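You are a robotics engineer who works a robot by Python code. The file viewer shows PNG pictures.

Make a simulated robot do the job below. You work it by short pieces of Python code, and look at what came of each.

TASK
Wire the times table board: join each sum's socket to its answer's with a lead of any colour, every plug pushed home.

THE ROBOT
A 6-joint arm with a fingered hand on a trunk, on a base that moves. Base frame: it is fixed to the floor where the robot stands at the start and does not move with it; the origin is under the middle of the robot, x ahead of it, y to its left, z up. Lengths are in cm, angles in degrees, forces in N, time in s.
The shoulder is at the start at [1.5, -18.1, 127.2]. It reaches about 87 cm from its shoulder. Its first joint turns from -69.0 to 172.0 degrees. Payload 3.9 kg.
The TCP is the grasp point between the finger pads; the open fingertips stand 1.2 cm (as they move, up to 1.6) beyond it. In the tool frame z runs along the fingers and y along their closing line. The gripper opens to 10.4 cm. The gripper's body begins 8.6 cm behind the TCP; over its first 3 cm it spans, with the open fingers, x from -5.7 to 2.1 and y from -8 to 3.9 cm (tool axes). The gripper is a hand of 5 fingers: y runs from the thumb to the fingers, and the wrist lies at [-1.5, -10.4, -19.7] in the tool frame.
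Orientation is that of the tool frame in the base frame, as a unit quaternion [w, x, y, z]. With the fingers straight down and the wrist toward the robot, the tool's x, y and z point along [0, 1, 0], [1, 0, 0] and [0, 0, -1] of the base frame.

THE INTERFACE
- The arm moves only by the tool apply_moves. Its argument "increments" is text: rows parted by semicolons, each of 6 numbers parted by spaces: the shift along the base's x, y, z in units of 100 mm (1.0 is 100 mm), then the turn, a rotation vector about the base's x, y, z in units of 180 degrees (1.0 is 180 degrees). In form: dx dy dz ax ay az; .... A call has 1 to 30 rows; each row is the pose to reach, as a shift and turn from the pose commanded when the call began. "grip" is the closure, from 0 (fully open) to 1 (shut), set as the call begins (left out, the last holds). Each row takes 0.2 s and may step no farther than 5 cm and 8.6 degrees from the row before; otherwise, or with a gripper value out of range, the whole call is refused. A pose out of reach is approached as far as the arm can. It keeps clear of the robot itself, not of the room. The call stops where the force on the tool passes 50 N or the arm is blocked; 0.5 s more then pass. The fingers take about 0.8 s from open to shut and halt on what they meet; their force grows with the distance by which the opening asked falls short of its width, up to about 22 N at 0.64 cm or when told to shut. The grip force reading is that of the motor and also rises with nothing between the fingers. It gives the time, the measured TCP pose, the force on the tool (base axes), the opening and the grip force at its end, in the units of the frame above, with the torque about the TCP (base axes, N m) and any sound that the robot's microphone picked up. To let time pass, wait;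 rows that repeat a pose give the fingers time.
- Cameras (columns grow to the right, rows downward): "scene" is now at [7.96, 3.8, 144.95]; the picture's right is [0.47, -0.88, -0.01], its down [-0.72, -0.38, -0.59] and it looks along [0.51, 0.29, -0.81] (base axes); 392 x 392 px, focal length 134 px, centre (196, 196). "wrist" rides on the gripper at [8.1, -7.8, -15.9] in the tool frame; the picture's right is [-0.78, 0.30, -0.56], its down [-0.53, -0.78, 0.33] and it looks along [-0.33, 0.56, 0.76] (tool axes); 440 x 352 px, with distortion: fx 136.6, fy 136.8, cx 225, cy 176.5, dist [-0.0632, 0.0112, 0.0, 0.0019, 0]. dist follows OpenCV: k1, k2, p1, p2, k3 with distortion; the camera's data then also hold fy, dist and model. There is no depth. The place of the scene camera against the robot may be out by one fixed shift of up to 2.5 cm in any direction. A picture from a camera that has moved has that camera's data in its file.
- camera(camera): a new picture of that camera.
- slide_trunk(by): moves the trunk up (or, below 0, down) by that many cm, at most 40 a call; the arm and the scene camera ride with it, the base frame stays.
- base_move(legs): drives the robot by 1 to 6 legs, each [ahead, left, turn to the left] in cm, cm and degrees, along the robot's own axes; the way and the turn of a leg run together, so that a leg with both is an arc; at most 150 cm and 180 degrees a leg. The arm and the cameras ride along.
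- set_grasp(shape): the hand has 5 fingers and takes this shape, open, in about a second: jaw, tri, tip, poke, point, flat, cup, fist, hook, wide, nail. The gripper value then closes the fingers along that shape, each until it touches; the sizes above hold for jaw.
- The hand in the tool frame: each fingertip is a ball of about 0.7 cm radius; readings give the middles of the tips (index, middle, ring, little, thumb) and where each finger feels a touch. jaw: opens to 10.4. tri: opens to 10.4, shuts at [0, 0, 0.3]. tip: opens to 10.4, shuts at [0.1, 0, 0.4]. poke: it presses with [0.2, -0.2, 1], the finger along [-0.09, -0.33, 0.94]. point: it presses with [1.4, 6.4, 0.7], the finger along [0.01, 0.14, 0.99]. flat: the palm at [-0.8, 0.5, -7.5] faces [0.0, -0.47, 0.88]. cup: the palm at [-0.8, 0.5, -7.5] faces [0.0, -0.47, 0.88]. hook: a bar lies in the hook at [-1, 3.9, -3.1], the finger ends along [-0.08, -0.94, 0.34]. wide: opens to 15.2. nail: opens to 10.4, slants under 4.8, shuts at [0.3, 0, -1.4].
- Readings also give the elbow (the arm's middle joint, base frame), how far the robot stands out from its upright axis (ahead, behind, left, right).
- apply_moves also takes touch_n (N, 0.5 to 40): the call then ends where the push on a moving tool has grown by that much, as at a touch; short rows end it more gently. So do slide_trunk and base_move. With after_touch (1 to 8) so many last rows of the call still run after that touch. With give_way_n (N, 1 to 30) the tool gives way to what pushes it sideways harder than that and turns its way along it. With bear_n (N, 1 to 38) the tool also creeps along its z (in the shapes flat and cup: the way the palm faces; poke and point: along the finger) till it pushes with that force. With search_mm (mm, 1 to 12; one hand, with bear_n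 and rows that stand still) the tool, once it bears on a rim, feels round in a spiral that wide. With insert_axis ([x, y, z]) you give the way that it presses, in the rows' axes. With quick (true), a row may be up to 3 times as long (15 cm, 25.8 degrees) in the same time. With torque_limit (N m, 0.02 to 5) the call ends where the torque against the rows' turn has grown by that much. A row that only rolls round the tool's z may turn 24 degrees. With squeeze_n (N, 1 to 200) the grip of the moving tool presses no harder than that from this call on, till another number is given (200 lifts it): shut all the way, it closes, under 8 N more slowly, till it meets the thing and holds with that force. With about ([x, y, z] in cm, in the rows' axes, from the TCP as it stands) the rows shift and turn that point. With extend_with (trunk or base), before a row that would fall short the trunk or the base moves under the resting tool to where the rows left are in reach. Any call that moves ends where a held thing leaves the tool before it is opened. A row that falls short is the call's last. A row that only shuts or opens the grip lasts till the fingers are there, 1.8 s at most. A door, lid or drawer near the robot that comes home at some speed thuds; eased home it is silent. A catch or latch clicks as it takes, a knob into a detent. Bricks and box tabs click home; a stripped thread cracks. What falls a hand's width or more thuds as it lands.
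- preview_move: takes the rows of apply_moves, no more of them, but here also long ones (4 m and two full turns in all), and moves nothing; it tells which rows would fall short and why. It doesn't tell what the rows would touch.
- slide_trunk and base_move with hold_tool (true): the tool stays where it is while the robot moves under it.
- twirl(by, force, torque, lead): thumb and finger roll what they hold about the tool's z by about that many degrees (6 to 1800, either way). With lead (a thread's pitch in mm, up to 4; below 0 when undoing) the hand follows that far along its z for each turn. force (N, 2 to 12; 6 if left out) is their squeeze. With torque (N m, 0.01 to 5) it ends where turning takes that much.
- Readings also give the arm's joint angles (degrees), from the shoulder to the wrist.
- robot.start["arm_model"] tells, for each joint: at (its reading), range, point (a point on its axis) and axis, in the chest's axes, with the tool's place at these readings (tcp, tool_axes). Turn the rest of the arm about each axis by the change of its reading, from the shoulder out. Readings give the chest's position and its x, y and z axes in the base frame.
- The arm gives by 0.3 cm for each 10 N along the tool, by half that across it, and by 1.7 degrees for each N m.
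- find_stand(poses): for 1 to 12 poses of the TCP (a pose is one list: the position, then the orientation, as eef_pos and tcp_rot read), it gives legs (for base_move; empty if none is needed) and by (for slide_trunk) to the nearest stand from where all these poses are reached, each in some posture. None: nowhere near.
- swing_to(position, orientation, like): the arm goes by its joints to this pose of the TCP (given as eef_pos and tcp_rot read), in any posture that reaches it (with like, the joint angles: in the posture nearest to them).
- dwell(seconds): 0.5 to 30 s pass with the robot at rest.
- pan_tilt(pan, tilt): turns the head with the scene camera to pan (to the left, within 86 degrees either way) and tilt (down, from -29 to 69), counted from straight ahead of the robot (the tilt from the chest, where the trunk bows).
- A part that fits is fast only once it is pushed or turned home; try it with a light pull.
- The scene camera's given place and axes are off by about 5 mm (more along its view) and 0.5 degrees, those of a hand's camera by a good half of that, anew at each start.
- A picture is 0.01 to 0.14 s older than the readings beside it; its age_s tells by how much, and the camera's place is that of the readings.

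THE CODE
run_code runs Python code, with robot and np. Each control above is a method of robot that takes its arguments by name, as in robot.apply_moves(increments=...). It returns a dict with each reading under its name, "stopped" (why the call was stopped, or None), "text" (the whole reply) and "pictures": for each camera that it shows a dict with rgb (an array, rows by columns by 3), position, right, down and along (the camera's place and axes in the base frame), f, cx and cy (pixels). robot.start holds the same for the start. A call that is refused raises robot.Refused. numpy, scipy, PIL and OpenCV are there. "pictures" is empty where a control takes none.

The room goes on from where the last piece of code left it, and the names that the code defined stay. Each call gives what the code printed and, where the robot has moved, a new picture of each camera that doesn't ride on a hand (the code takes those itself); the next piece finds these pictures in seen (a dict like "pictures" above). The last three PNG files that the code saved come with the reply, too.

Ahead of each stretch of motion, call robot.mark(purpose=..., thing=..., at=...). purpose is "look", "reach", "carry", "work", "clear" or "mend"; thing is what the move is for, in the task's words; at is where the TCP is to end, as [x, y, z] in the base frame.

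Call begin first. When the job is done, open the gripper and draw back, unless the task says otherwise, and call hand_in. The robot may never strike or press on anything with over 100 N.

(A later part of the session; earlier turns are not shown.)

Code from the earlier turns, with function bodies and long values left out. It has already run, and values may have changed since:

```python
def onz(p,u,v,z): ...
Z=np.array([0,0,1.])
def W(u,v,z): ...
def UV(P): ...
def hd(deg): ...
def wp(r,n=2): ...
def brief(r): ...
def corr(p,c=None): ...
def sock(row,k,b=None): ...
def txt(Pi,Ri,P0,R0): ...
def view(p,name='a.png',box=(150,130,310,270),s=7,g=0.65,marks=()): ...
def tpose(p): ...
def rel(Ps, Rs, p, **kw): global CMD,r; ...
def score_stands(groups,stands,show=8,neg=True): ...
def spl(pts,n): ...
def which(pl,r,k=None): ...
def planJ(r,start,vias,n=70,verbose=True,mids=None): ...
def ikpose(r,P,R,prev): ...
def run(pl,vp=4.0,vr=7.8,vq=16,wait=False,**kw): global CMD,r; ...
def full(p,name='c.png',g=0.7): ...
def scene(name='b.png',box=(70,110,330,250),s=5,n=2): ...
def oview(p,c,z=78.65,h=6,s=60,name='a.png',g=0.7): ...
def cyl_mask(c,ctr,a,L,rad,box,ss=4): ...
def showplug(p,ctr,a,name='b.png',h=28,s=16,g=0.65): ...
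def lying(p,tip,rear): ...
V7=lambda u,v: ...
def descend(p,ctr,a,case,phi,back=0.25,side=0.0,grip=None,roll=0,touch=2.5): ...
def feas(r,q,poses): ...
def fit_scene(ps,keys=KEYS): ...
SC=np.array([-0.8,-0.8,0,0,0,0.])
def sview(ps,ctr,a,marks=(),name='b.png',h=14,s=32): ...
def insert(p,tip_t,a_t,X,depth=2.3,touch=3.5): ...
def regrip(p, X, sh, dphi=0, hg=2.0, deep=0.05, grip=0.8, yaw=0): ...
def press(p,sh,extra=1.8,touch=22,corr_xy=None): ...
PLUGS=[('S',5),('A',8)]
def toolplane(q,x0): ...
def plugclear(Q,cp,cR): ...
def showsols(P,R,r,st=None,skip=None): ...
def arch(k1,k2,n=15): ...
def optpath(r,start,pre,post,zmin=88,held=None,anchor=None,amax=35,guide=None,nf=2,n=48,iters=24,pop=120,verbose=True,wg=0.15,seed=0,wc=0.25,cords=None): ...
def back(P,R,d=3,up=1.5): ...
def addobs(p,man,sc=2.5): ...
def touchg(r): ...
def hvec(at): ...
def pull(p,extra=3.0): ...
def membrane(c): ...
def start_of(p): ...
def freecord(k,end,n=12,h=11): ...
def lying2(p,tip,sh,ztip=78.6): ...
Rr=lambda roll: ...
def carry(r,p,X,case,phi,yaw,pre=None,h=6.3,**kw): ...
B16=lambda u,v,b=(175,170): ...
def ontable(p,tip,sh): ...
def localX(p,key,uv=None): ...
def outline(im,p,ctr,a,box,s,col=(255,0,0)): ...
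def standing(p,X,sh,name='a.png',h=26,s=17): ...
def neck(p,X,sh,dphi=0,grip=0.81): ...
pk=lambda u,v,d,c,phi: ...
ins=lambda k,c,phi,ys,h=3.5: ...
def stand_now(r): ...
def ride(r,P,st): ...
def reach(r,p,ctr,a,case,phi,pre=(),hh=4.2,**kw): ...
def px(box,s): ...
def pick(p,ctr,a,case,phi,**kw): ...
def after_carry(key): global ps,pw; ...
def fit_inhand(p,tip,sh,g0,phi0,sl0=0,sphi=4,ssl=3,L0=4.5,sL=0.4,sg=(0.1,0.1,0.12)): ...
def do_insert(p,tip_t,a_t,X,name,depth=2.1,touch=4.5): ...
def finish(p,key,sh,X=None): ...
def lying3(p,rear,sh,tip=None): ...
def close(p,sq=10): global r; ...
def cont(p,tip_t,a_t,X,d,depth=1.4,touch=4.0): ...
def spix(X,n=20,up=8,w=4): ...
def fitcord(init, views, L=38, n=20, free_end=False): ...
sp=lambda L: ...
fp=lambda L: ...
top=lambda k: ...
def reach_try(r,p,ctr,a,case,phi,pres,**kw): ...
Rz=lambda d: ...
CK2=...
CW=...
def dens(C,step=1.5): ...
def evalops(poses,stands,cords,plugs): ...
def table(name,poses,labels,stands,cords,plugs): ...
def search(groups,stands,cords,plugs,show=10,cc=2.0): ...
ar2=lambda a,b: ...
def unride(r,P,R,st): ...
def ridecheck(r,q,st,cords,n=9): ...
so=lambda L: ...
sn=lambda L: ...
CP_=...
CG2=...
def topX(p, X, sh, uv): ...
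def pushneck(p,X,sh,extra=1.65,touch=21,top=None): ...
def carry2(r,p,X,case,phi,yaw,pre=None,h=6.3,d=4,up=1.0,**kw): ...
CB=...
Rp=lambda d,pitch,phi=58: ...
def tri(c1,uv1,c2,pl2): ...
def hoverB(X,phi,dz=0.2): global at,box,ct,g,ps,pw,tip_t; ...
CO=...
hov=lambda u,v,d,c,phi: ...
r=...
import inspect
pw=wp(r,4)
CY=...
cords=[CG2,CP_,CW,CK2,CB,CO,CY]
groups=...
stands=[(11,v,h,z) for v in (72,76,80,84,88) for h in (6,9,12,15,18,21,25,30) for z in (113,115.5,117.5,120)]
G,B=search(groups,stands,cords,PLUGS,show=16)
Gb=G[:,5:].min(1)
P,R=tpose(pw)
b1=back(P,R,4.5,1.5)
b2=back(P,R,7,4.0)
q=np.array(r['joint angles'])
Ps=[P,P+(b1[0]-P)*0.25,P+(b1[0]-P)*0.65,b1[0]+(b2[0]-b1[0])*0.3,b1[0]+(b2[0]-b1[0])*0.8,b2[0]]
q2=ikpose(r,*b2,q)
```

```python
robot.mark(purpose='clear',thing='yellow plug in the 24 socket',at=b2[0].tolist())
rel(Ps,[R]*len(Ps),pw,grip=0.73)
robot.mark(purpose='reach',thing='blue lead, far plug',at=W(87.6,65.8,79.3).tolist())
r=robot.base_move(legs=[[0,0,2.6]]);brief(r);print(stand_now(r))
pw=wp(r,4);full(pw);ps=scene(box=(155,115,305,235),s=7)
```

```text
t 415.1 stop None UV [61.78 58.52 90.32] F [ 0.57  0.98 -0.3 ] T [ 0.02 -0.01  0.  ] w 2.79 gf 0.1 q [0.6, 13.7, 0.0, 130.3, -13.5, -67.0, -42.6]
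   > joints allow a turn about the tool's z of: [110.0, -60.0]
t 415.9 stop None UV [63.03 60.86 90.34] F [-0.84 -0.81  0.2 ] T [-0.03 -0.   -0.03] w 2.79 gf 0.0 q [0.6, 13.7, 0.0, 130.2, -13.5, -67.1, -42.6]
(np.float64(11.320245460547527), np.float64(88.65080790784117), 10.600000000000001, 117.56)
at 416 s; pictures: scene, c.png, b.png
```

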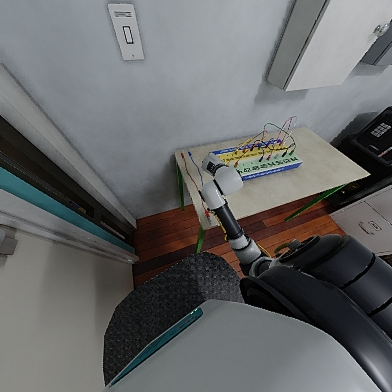

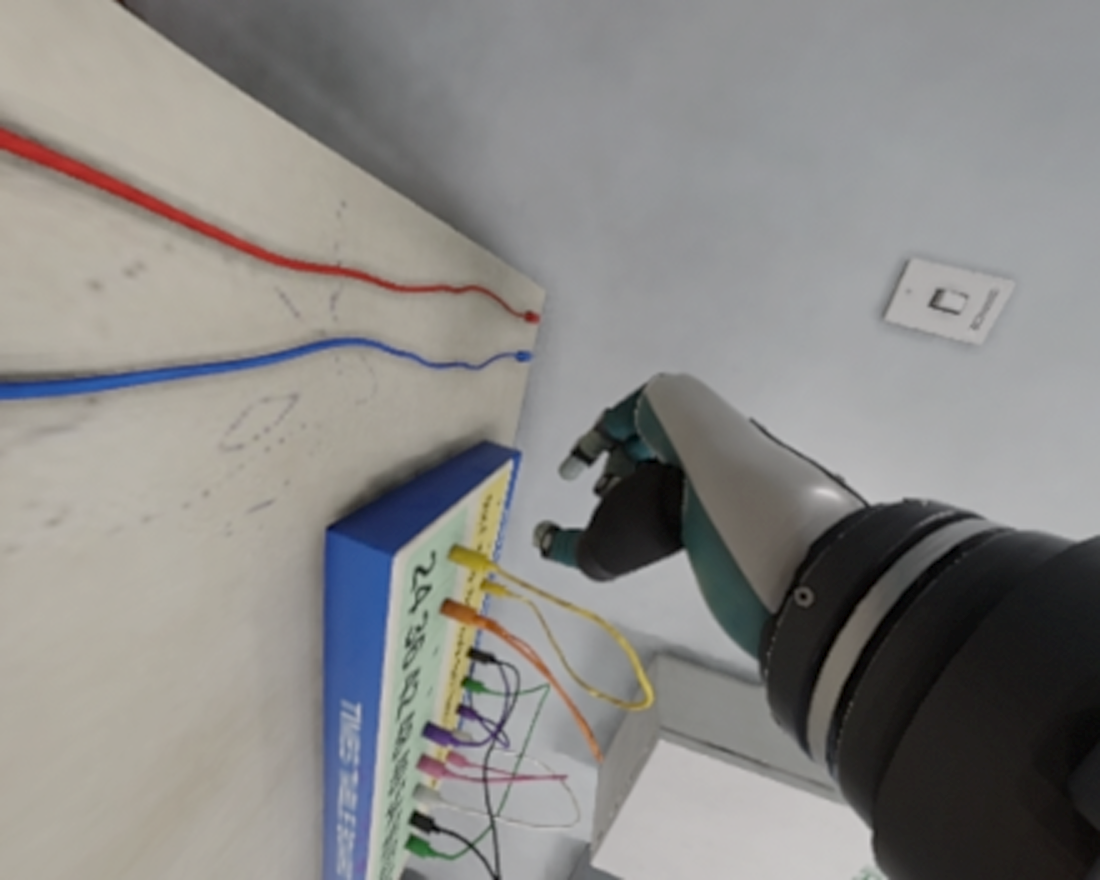

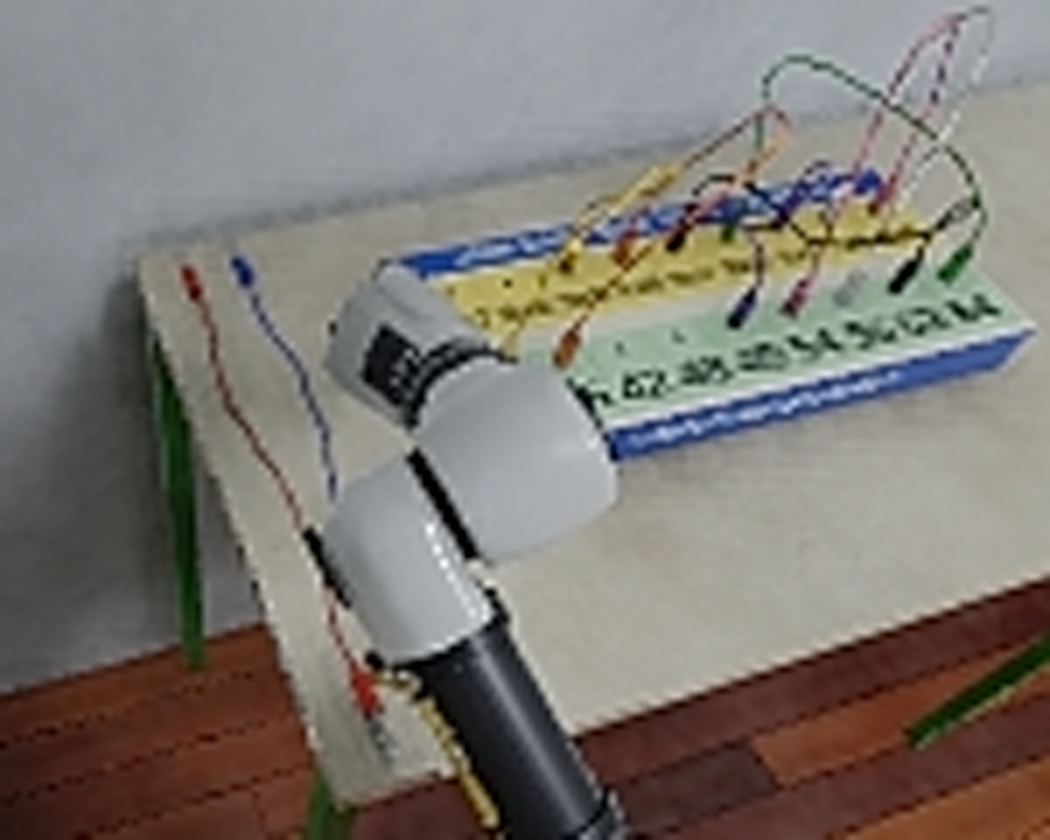

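```python
Bs=px((155,115,305,235),7);Bw=px((0,0),2.5)
wl=[Bw(*x) for x in [(505,592),(530,610),(550,645),(575,680),(610,700),(643,707),(650,685),(630,645),(590,612),(540,585),(492,566)]]
sl_=[Bs(*x) for x in [(572,240),(600,212),(640,185),(675,170),(660,190),(620,215),(570,265),(530,310),(505,345),(490,362)]]
CY=fitcord(CY,[(corr(pw),wl),(corr(ps,SC),sl_)],L=36)
print(np.round(CY,0).tolist())
cords=[CG2,CP_,CW,CK2,CB,CO,CY];CORDS=[dens(c) for c in cords]
c=corr(ps,SC);print('blue far',UV(onz(c,*Bs(243,272),78.65)),'red far',UV(onz(c,*Bs(193,282),78.65)))
print('wrist',UV(onz(corr(pw),*Bw(523,357),78.65)),UV(onz(corr(pw),*Bw(532,318),78.65)))
ctr=W(87.6,65.8,78.65);a=hd(0)
pl=reach(r,pw,ctr,a,'A',59,pre=[],wc=2,zmin=85)
```

```text
cost 97.5
[[75.0, 42.0, 87.0], [74.0, 42.0, 89.0], [73.0, 41.0, 90.0], [72.0, 41.0, 92.0], [71.0, 41.0, 93.0], [70.0, 41.0, 94.0], [69.0, 41.0, 96.0], [68.0, 42.0, 97.0], [67.0, 43.0, 99.0], [67.0, 43.0, 101.0], [66.0, 44.0, 99.0], [65.0, 45.0, 98.0], [65.0, 46.0, 97.0], [64.0, 46.0, 95.0], [65.0, 47.0, 94.0], [66.0, 48.0, 92.0], [66.0, 49.0, 91.0], [66.0, 50.0, 90.0], [66.0, 52.0, 89.0], [66.0, 52.0, 87.0]]
blue far [87.1  65.96 78.65] red far [87.12 70.53 78.65]
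wrist [87.29 65.75 78.65] [87.54 70.56 78.65]
ok True cost 14.2 marg 14 det -33.7..-8.3 hand 4.7 arm 5.5 rows 21 end [ 49.   1.  49. -43. -75. 115.]
    hand table 4.7 step 89 part 6
    (63 61 90.4) (65 61 90.1) (67 62 89.6) (70 62 89.2) (72 63 88.8) (74 63 88.3) (76 64 87.9) (78 64 87.6) (80 64 87.2) (81 65 86.9) (83 65 86.9) (84 66 86.4) (85 66 84.8)
    plugs [ 7.1  6.6  6.9  8.   9.9 10.9 11.2 11.7 12.1 13.1 14.  14.3] 
    cords [ 7.5  7.1  7.5  8.7 10.6 11.1 11.6 12.  12.4 13.5 14.6 14.9]
   [ 57.   2.  27. -46. -64. 125.] e 0.00 marg 25 det -18.0 hand 1.1 arm 8.1
every row is in reach
at 416 s; pictures: scene
```

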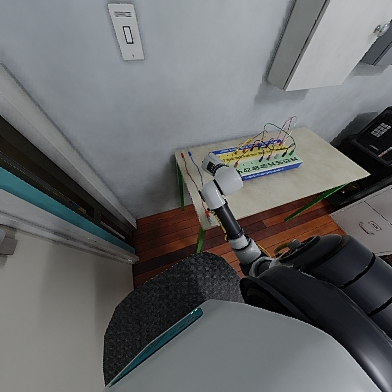

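```python
robot.mark(purpose='reach',thing='blue lead, far plug',at=(ctr+Z*0.6).tolist())
run(pl,4.0,grip=0.73)
pw=wp(r,5);im,box=showplug(pw,ctr,a,name='a.png',h=28,s=16);full(pw);print(box,r['fingertips'])
```

```text
t 420.9 stop None UV [84.63 65.62 82.74] F [ 0.02 -0.32  0.5 ] T [-0.03 -0.01 -0.03] w 2.79 gf 0.1 q [49.5, 0.7, 0.0, 49.3, -43.2, -75.6, 115.0]
   > joints allow a turn about the tool's z of: [40.0, -200.0]
rows 21 err [ 0.03 -0.18 -0.11] [-0.2   0.1  -0.15]
[172 176 240 232] [[-0.04, 2.1, 0.37], [-0.81, -0.39, -4.69], [-2.45, -0.73, -5.46], [-3.68, -0.91, -6.09], [0.04, -2.22, 0.28]]
at 421 s; pictures: scene, a.png, c.png
```

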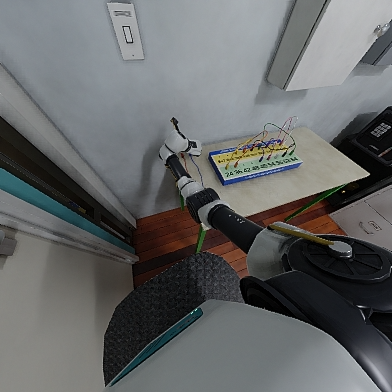

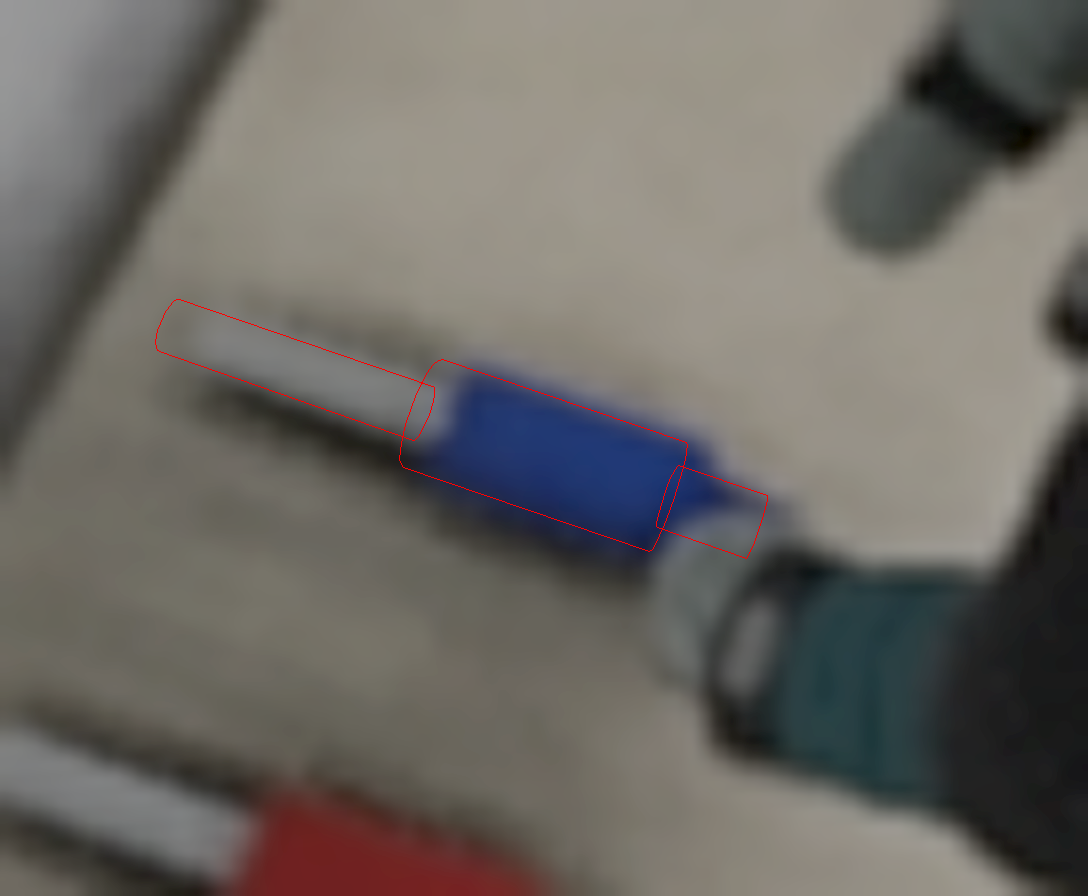

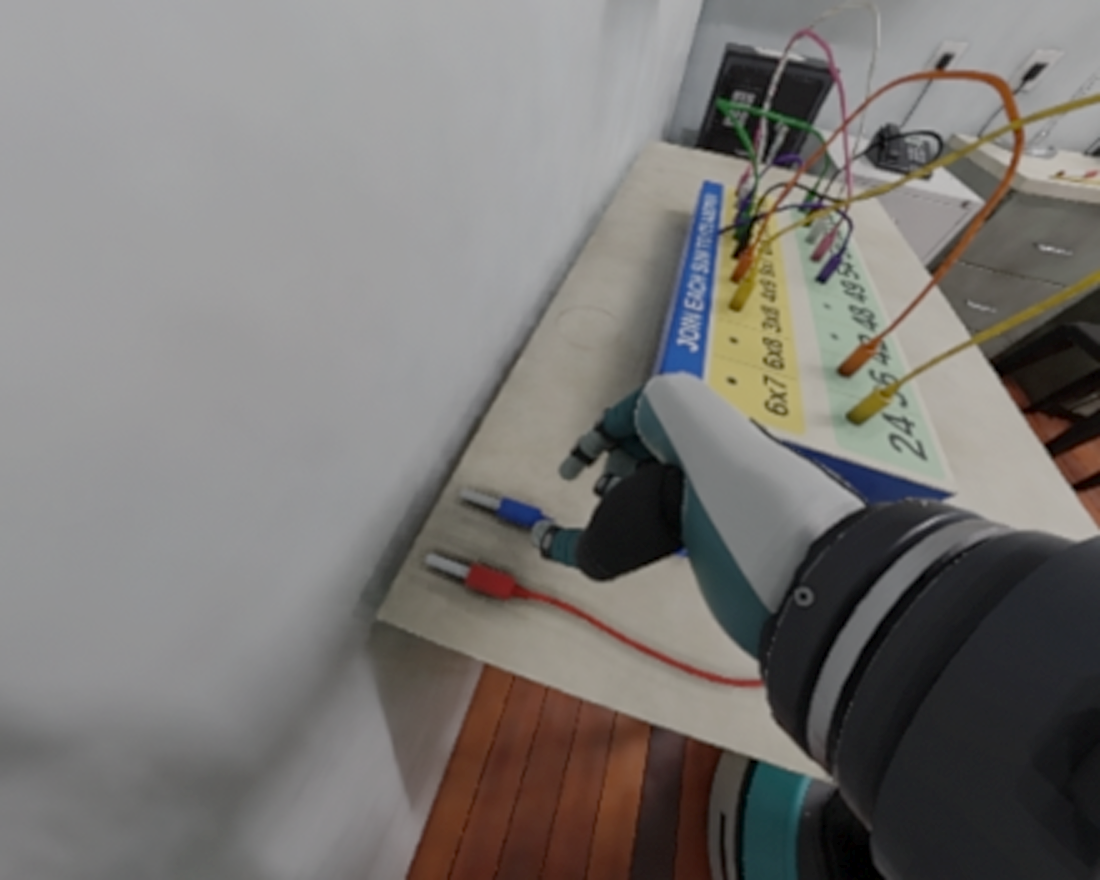

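```python
B=px(box,16);ctr,a=lying2(pw,B(190,333),B(447,421))
pw_blue=pw
Pt,Rt=descend(pw,ctr,a,'A',59,grip=0.73)
pw=wp(r,3);P,R=tpose(pw);print('down at',UV(P),'off',UV(P-Pt),r['fingertips'])
im,box=showplug(pw,ctr,a,name='a.png',h=28,s=16)
```

```text
pin 3.05 ctr [87.34 65.8  78.65] dir -0.2
hand clearance 1.08 6 target [86.83 65.81 79.27]
t 424.5 stop stopped in row 14: the force on the tool changed by as much as was asked; the commanded pose now lies on the row's line, as far along as the tool got UV [86.95 65.65 79.29] F [0.75 0.11 1.1 ] T [ 0.   -0.03  0.01] w 2.83 gf 0.1 q [55.6, 1.2, 0.0, 30.9, -45.6, -66.0, 124.2]
   > touch: [-, -, -, -, [-0.51, -2.44, 1.17]]
   > joints allow a turn about the tool's z of: [10.0, -170.0]
   > stopped in row 14: the force on the tool changed by as much as was asked; the commanded pose now lies on the row's line, as far along as the tool got
down at [86.92 65.76 79.25] off [ 0.09 -0.04 -0.02] [[-0.04, 2.1, 0.37], [-0.81, -0.39, -4.69], [-2.45, -0.73, -5.46], [-3.68, -0.91, -6.09], [0.1, -2.21, 0.32]]
at 424 s; pictures: scene, a.png
```

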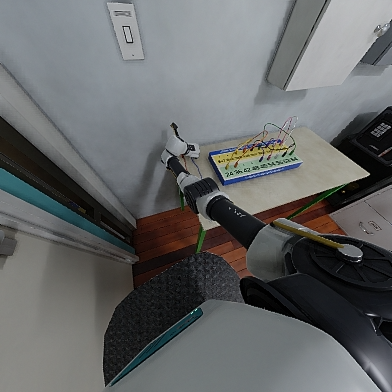

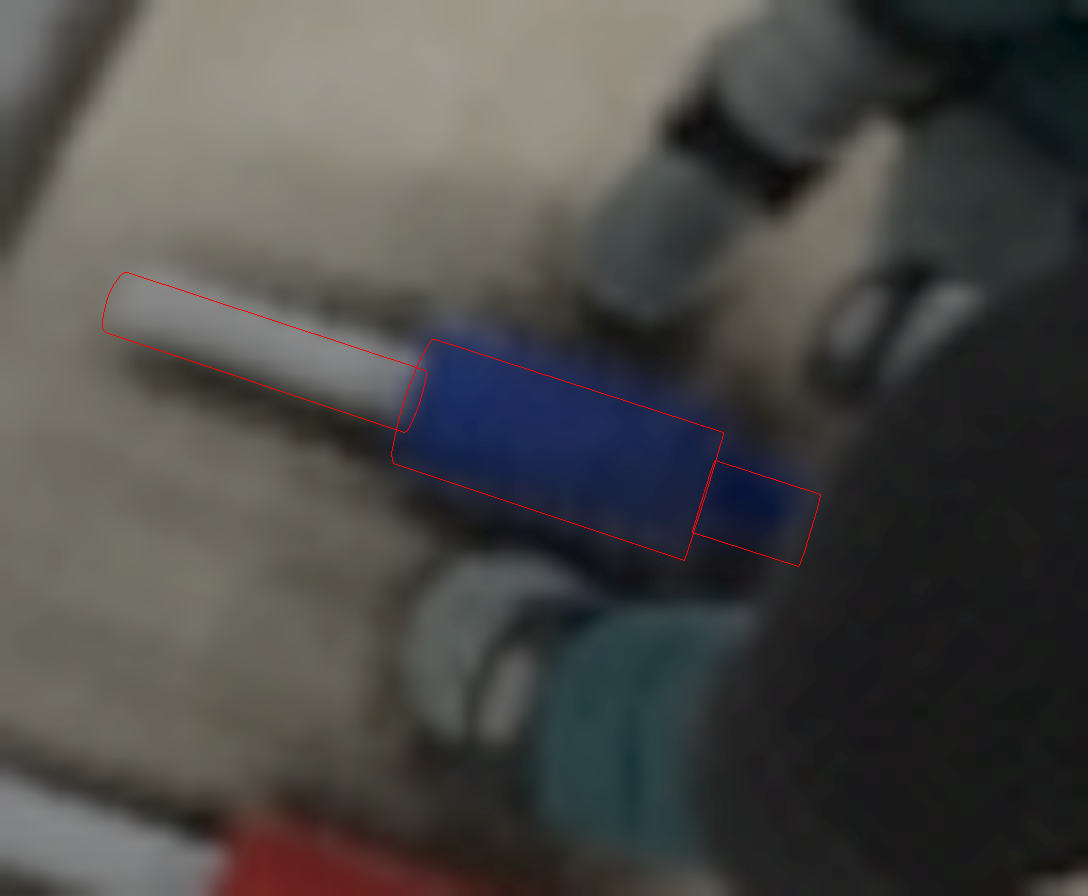

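```python
pw=close(pw);print('g',touchg(r))
view(pw,name='a.png',box=(175,170,245,220),s=16);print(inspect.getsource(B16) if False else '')
```

```text
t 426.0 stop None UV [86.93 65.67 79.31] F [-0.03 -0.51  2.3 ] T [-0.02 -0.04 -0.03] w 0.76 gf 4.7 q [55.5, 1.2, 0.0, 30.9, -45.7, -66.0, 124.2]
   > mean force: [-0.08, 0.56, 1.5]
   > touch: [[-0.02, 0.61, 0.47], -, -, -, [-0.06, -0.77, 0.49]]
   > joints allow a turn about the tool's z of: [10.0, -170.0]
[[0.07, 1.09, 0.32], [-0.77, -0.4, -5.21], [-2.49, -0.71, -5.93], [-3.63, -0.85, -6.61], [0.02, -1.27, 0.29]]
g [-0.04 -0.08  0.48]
at 426 s; pictures: scene, a.png
```

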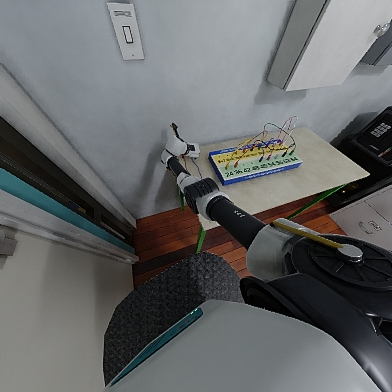

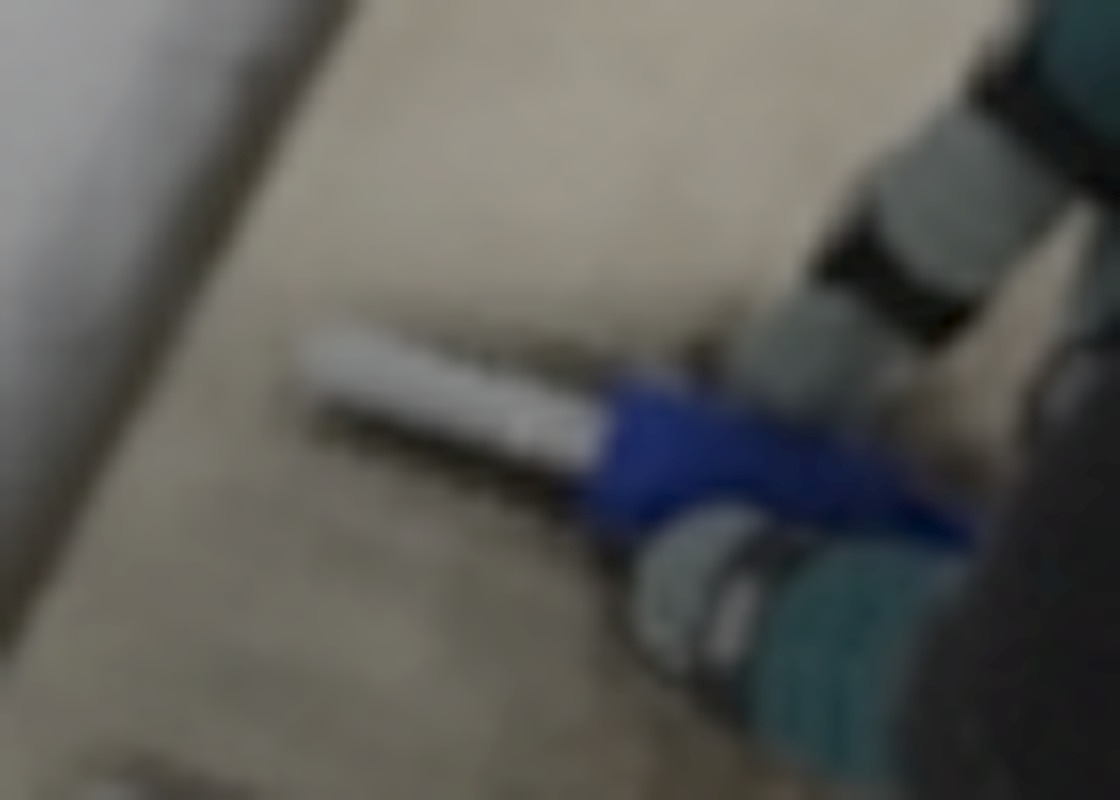

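```python
ontable(pw,B16(298,352),B16(600,443))
o,QQ=evalops(ins(('S',1),'A',58,[-25,-15,-10,-5,0,10])+ins(('S',1),'A',58,[-25,-15,-10,-5,0,10],h=6.2),[stand_now(r)],cords,PLUGS);print(np.round(o[0],1))
P,R=tpose(pw);X=sock('S',1)
pl=carry2(r,pw,X,'A',58,-10,pre=[(P+Z*3,R)],zmin=85,wc=1,d=4,up=1.5,h=6.2)
```

```text
on table: tip [ 3.86 -0.06  3.11] sh [1.3  0.01 1.52] phi 58.1 slope -1.3 len 3.02
[[36.5  4.1  7.8  4.7  5.4 12.4]
 [37.8  4.1  7.2  5.1  5.8 11.7]
 [38.7  4.1  6.5  5.3  6.  11.1]
 [39.9  4.1  5.9  5.2  5.5 10.4]
 [41.2  4.1  5.5  4.8  5.   9.8]
 [44.8  4.1  5.1  4.   3.8  8.8]
 [35.1  6.8 10.   6.   6.3 13.2]
 [38.2  6.8  8.2  6.4  6.3 12.6]
 [39.2  6.8  7.4  6.5  6.  12.3]
 [40.4  6.8  6.9  6.5  5.7 12. ]
 [41.8  6.8  6.5  6.3  5.4 11.5]
 [45.7  6.8  6.2  5.7  4.8 10.2]]
ok True cost 14.0 marg 24 det -33.5..-20.5 hand 1.1 arm 7.5 rows 18 end [ 37.  16.  70. -44. -73.  -3.]
    hand table 1.1 step 0 part 6
    (87 66 79.3) (87 66 81.7) (86 65 83.9) (84 63 86.1) (82 60 88.1) (81 59 89.4) (80 58 90.2) (80 56 90.8) (79 55 91.3) (78 54 91.7) (77 53 91.8) (76 52 91.1) (76 50 89.8)
    plugs [15.9 16.  14.8 13.6 13.1 13.5 12.6 11.2  9.8  8.6  7.7  6.7] 
    cords [17.  16.7 15.5 13.9 13.3 13.5 13.1 11.6 10.1  8.7  7.7  6.8]
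   [ 35.  15.  66. -46. -69.   2.] e 0.00 marg 38 det -29.6 hand 3.1 arm 6.3
every row is in reach
    tip (92 66 78.8) (92 66 81.2) (91 65 83.1) (89 63 84.4) (86 61 85.4) (85 60 86.1) (83 58 86.6) (82 57 86.8) (81 56 87.0) (79 54 87.0) (77 53 86.9) (76 51 86.3) (76 49 85.0)
at 426 s; pictures: scene
```

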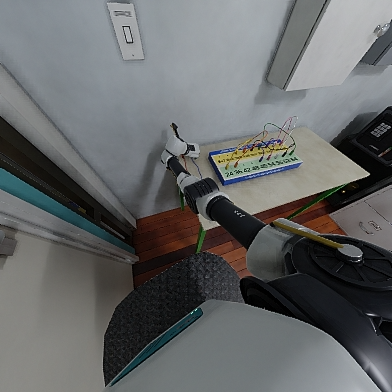

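```python
robot.mark(purpose='carry',thing='blue plug to the 6x8 socket',at=(X+Z*6.2).tolist())
run(pl,3.0);after_carry(('S',1))
```

```text
t 430.3 stop None UV [75.28 47.39 89.04] F [-0.97 -0.15  0.1 ] T [-0.    0.02  0.01] w 0.81 gf 4.8 q [37.0, 15.0, 0.0, 70.9, -45.4, -73.0, -3.6]
   > touch: [[0.0, 0.68, 0.5], -, -, -, [0.02, -0.66, 0.55]]
   > joints allow a turn about the tool's z of: [70.0, -90.0]
rows 19 err [-0.02 -0.02 -0.19] [-0.1   0.03  0.08]
[[0.07, 1.09, 0.32], [-0.84, -0.37, -5.56], [-2.45, -0.54, -6.43], [-3.64, -0.69, -6.94], [0.02, -1.27, 0.29]] [0.01 0.01 0.53]
at 430 s; pictures: scene, a.png, c.png, b.png
```

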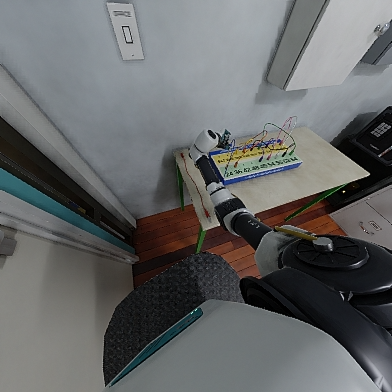

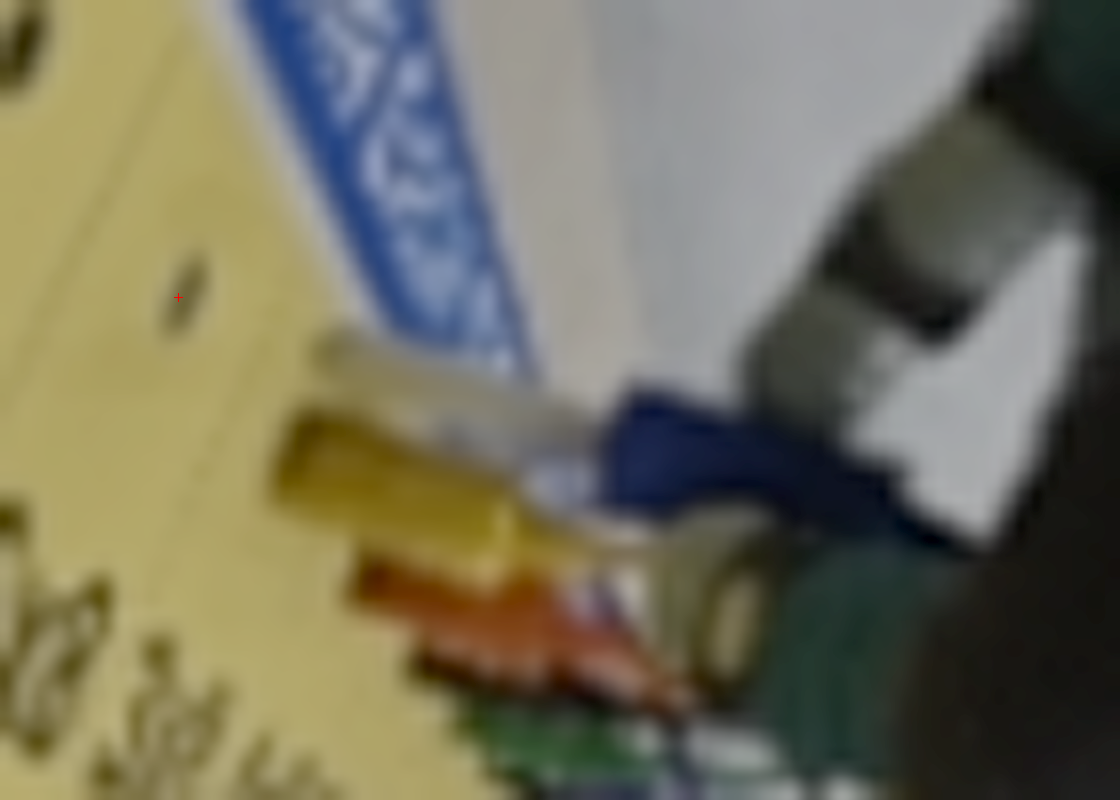

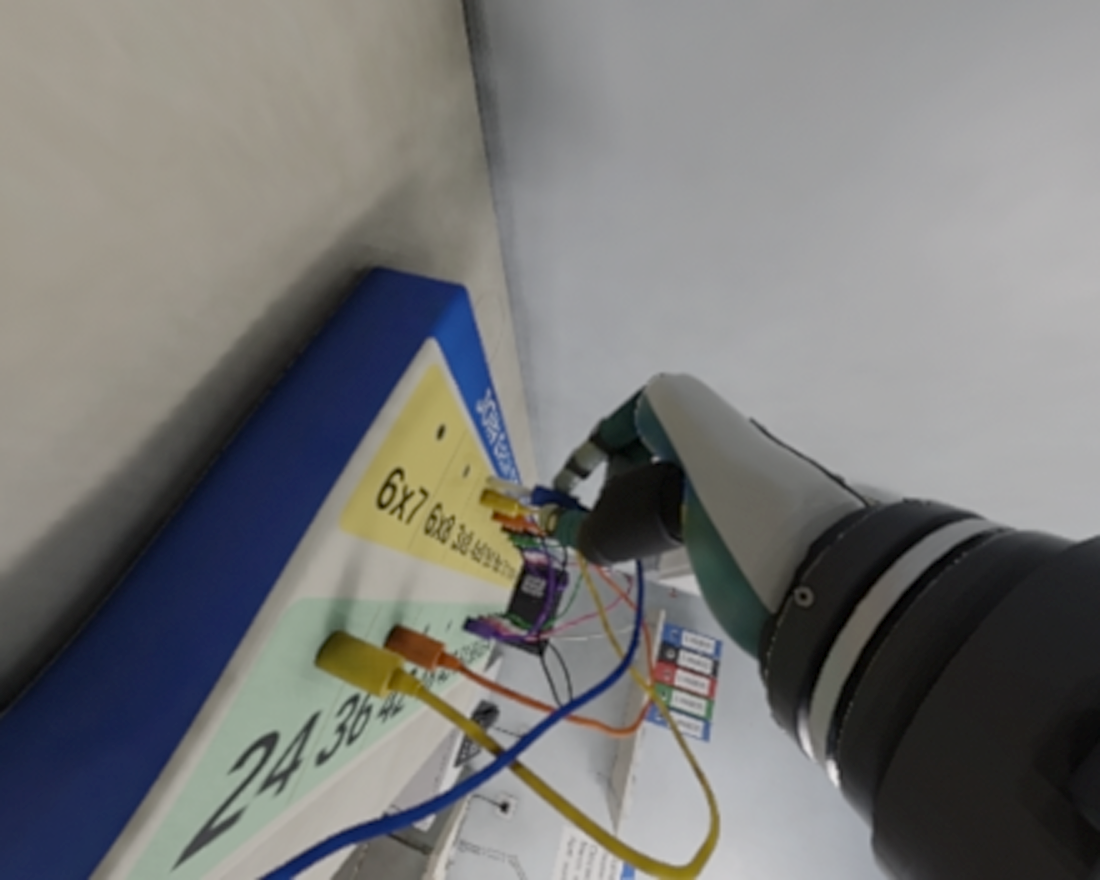

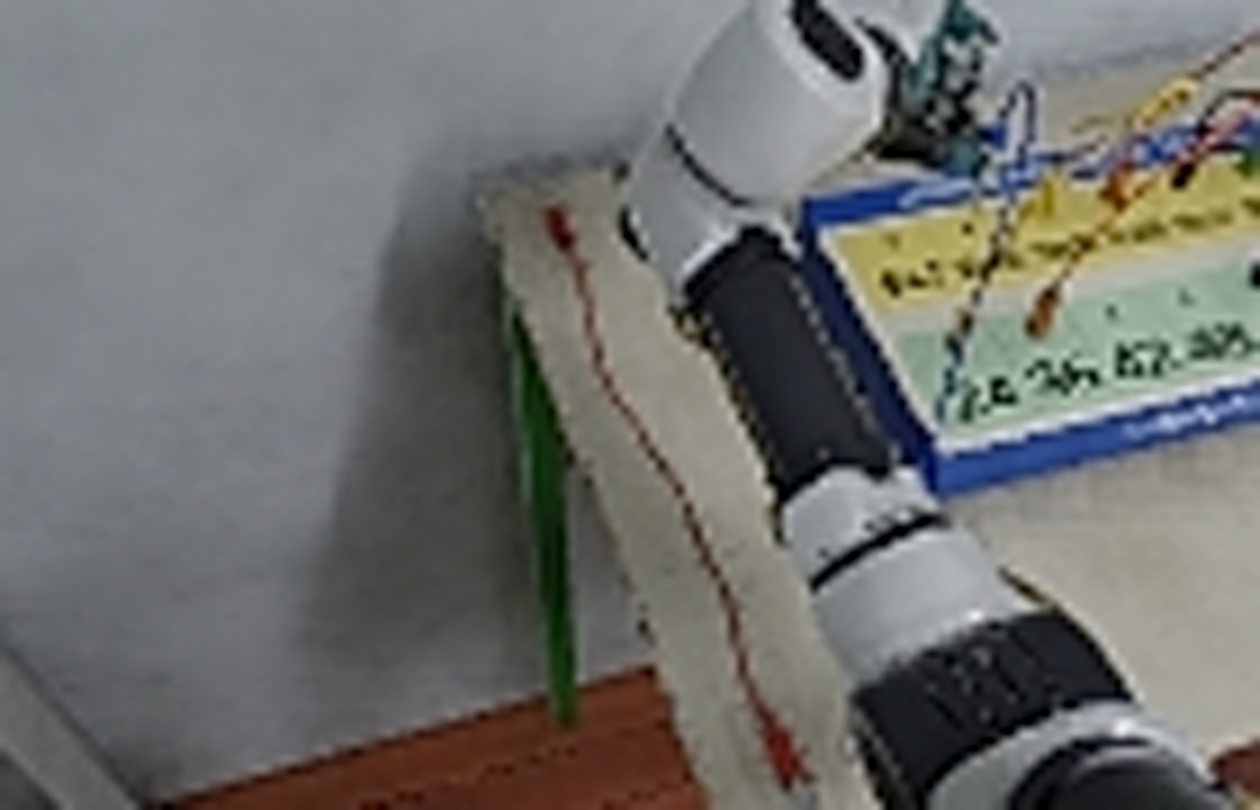

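```python
key=('S',1)
tip_t,a_t=fit_inhand(pw,B16(314,358),B16(607,452),touchg(r)*[1,0,1]+[0,-0.05,0],58.1,sl0=0,sphi=3,ssl=2.5)
X=localX(pw,key,B16(185,297))
```

```text
g [-0.01 -0.08  0.56] phi 56.3 slope 0.3 L 4.49 tip [ 3.73 -0.06  3.06] sd [0.07 0.08 0.16] res [-0.44 -0.09  0.48 -0.11 -0.17 -0.34  0.3  -0.62  0.11 -0.03]
socket off [ 0.02 -0.02  0.06]
at 430 s; pictures: none, as the robot has not moved
```

```python
pw=do_insert(pw,tip_t,a_t,X,'blue plug into the 6x8 socket',depth=1.45,touch=4.0)
```

```text
[ 37.  16.  70. -43. -73.  -3.] e 0.00 marg 39 det -29.9 hand 6.2 arm 7.6
   [ 36.  15.  67. -44. -70.   0.] e 0.00 marg 38 det -29.7 hand 3.9 arm 6.8
t 433.6 stop stopped in row 13: the force on the tool changed by as much as was asked; the commanded pose now lies on the row's line, as far along as the tool got UV [75.59 47.32 86.76] F [-1.03  0.79  1.6 ] T [-0.    0.02  0.01] w 0.8 gf 6.8 q [36.6, 15.3, 0.0, 68.1, -43.8, -71.1, -0.8]
   > touch: [[-0.01, 0.6, 0.54], -, -, -, [0.0, -0.72, 0.49]]
   > joints allow a turn about the tool's z of: [70.0, -90.0]
   > stopped in row 13: the force on the tool changed by as much as was asked; the commanded pose now lies on the row's line, as far along as the tool got
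tip - socket [ 0.01 -0.1  -0.92]
at 434 s; pictures: scene, a.png
```

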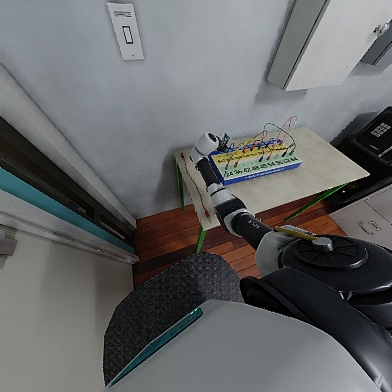

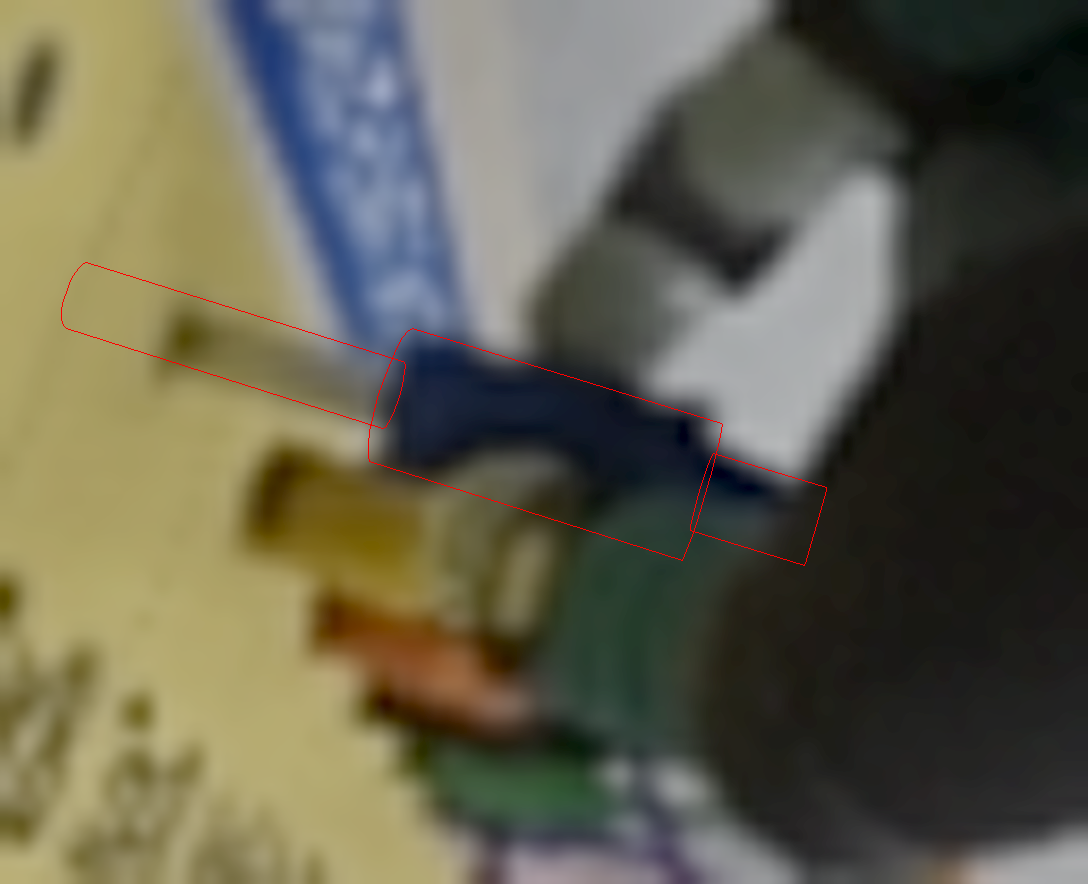

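```python
P,R=tpose(pw)
rel([P-Z*0.12,P-Z*0.25,P-Z*0.38,P-Z*0.5],[R]*4,pw,touch_n=3.5)
pw=wp(r,3);P,R=tpose(pw);print('tip - socket',UV(P+R@tip_t-X))
showplug(pw,P+R@(tip_t-a_t*4.4),R@a_t,name='a.png',h=26,s=17);
```

```text
t 435.5 stop stopped in row 4: the force on the tool changed by as much as was asked; the commanded pose now lies on the row's line, as far along as the tool got UV [75.57 47.44 86.75] F [-0.45  0.64  1.4 ] T [-0.01 -0.01 -0.03] w 0.83 gf 10.4 q [36.5, 15.3, 0.0, 68.1, -43.8, -71.1, -0.7]
   > touch: [[-0.03, 0.48, 0.52], -, -, -, [-0.05, -0.74, 0.53]]
   > joints allow a turn about the tool's z of: [70.0, -90.0]
   > stopped in row 4: the force on the tool changed by as much as was asked; the commanded pose now lies on the row's line, as far along as the tool got
tip - socket [-0.03  0.01 -1.06]
at 436 s; pictures: scene, a.png
```

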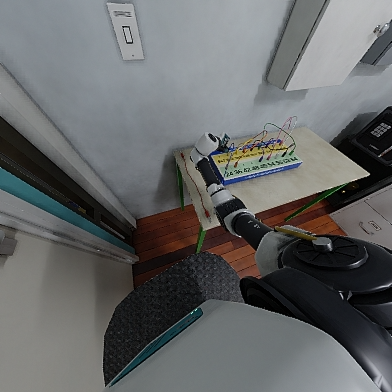

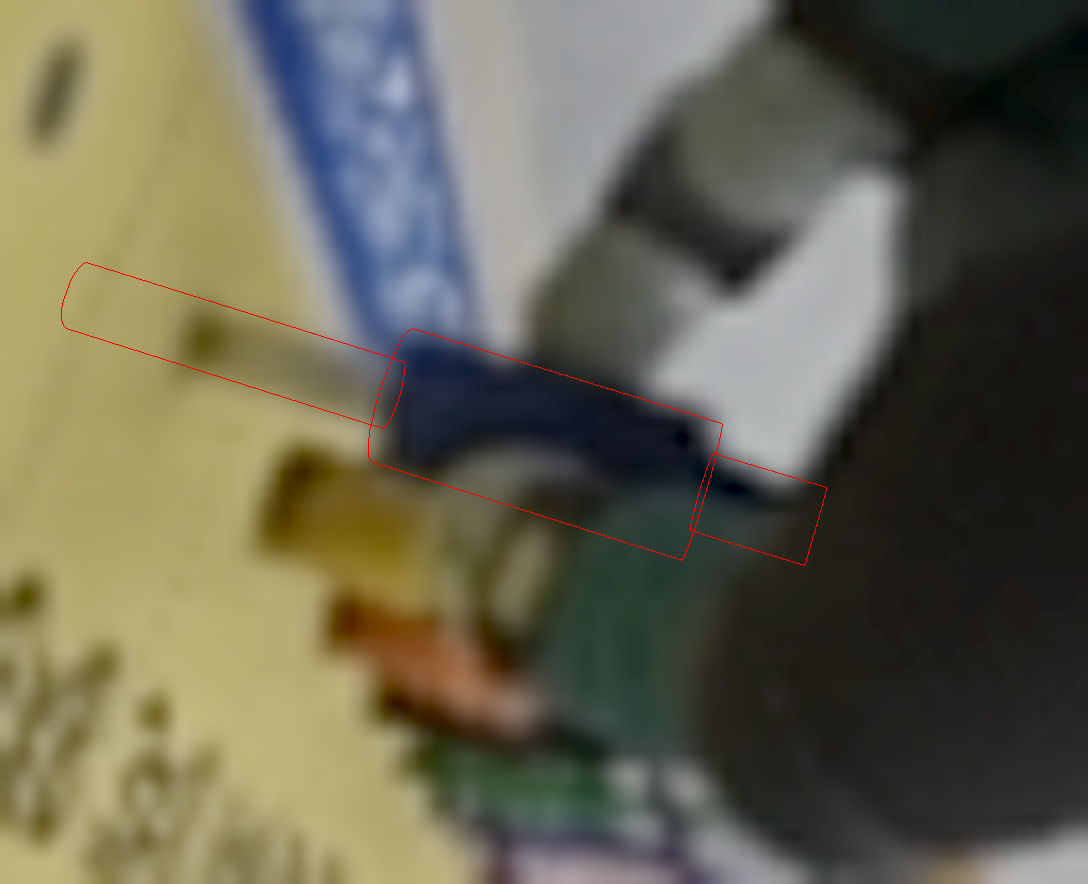

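```python
pw=neck(pw,X,1.9);standing(pw,X,1.9);print(r['fingertips'])
```

```text
t 437.3 stop None UV [75.52 47.08 88.51] F [-0.17  0.15  0.1 ] T [-0.04  0.   -0.02] w 1.89 gf 0.0 q [37.3, 15.8, 0.0, 70.0, -42.7, -72.7, -2.9]
   > joints allow a turn about the tool's z of: [70.0, -90.0]
pinch point - socket [ 0.16 -0.22  5.24]
[[-0.01, 1.7, 0.35], [-0.88, -0.35, -4.8], [-2.49, -0.66, -5.65], [-3.63, -0.91, -6.35], [0.0, -1.77, 0.33]]
at 437 s; pictures: scene, a.png
```

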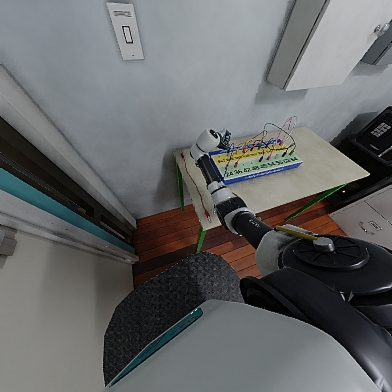

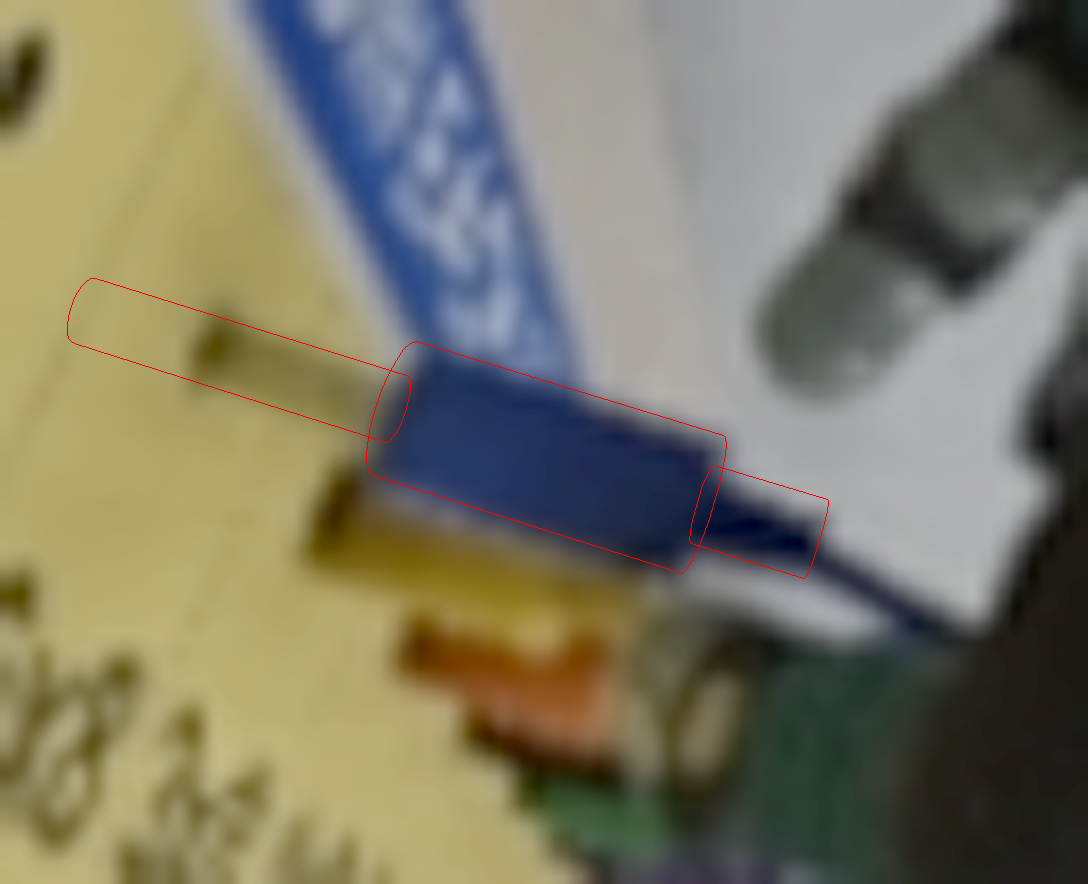

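```python
robot.mark(purpose='work',thing='push blue plug home in the 6x8 socket',at=(X+Z*3.5).tolist())
pw=finish(pw,key,1.9,X=X);full(pw);ps=scene(box=(155,115,305,235),s=7)
```

```text
t 440.7 stop None UV [75.43 47.34 86.19] F [-0.56 -0.16 18.7 ] T [-0.06 -0.09 -0.01] w 0.26 gf 10.3 q [36.0, 15.2, 0.0, 66.9, -45.3, -69.4, 1.3]
   > touch: [[0.29, 0.58, 0.58], -, -, -, [-0.11, -0.49, 0.39]]
   > joints allow a turn about the tool's z of: [70.0, -90.0]
   > heard: snap
pinch point - socket [-0.04  0.13  3.13]
t 442.5 stop None UV [75.33 47.28 86.98] F [-0.89  0.55  0.6 ] T [0.01 0.02 0.03] w 0.14 gf 4.6 q [36.2, 15.4, 0.0, 69.3, -43.4, -71.7, -1.3]
   > touch: [[0.11, 0.35, 0.54], -, -, -, [0.13, -0.28, 0.44]]
   > joints allow a turn about the tool's z of: [70.0, -90.0]
TCP [75.26 47.38 87.11]
HOME ('S', 1)
at 442 s; pictures: scene, a.png, c.png, b.png
```

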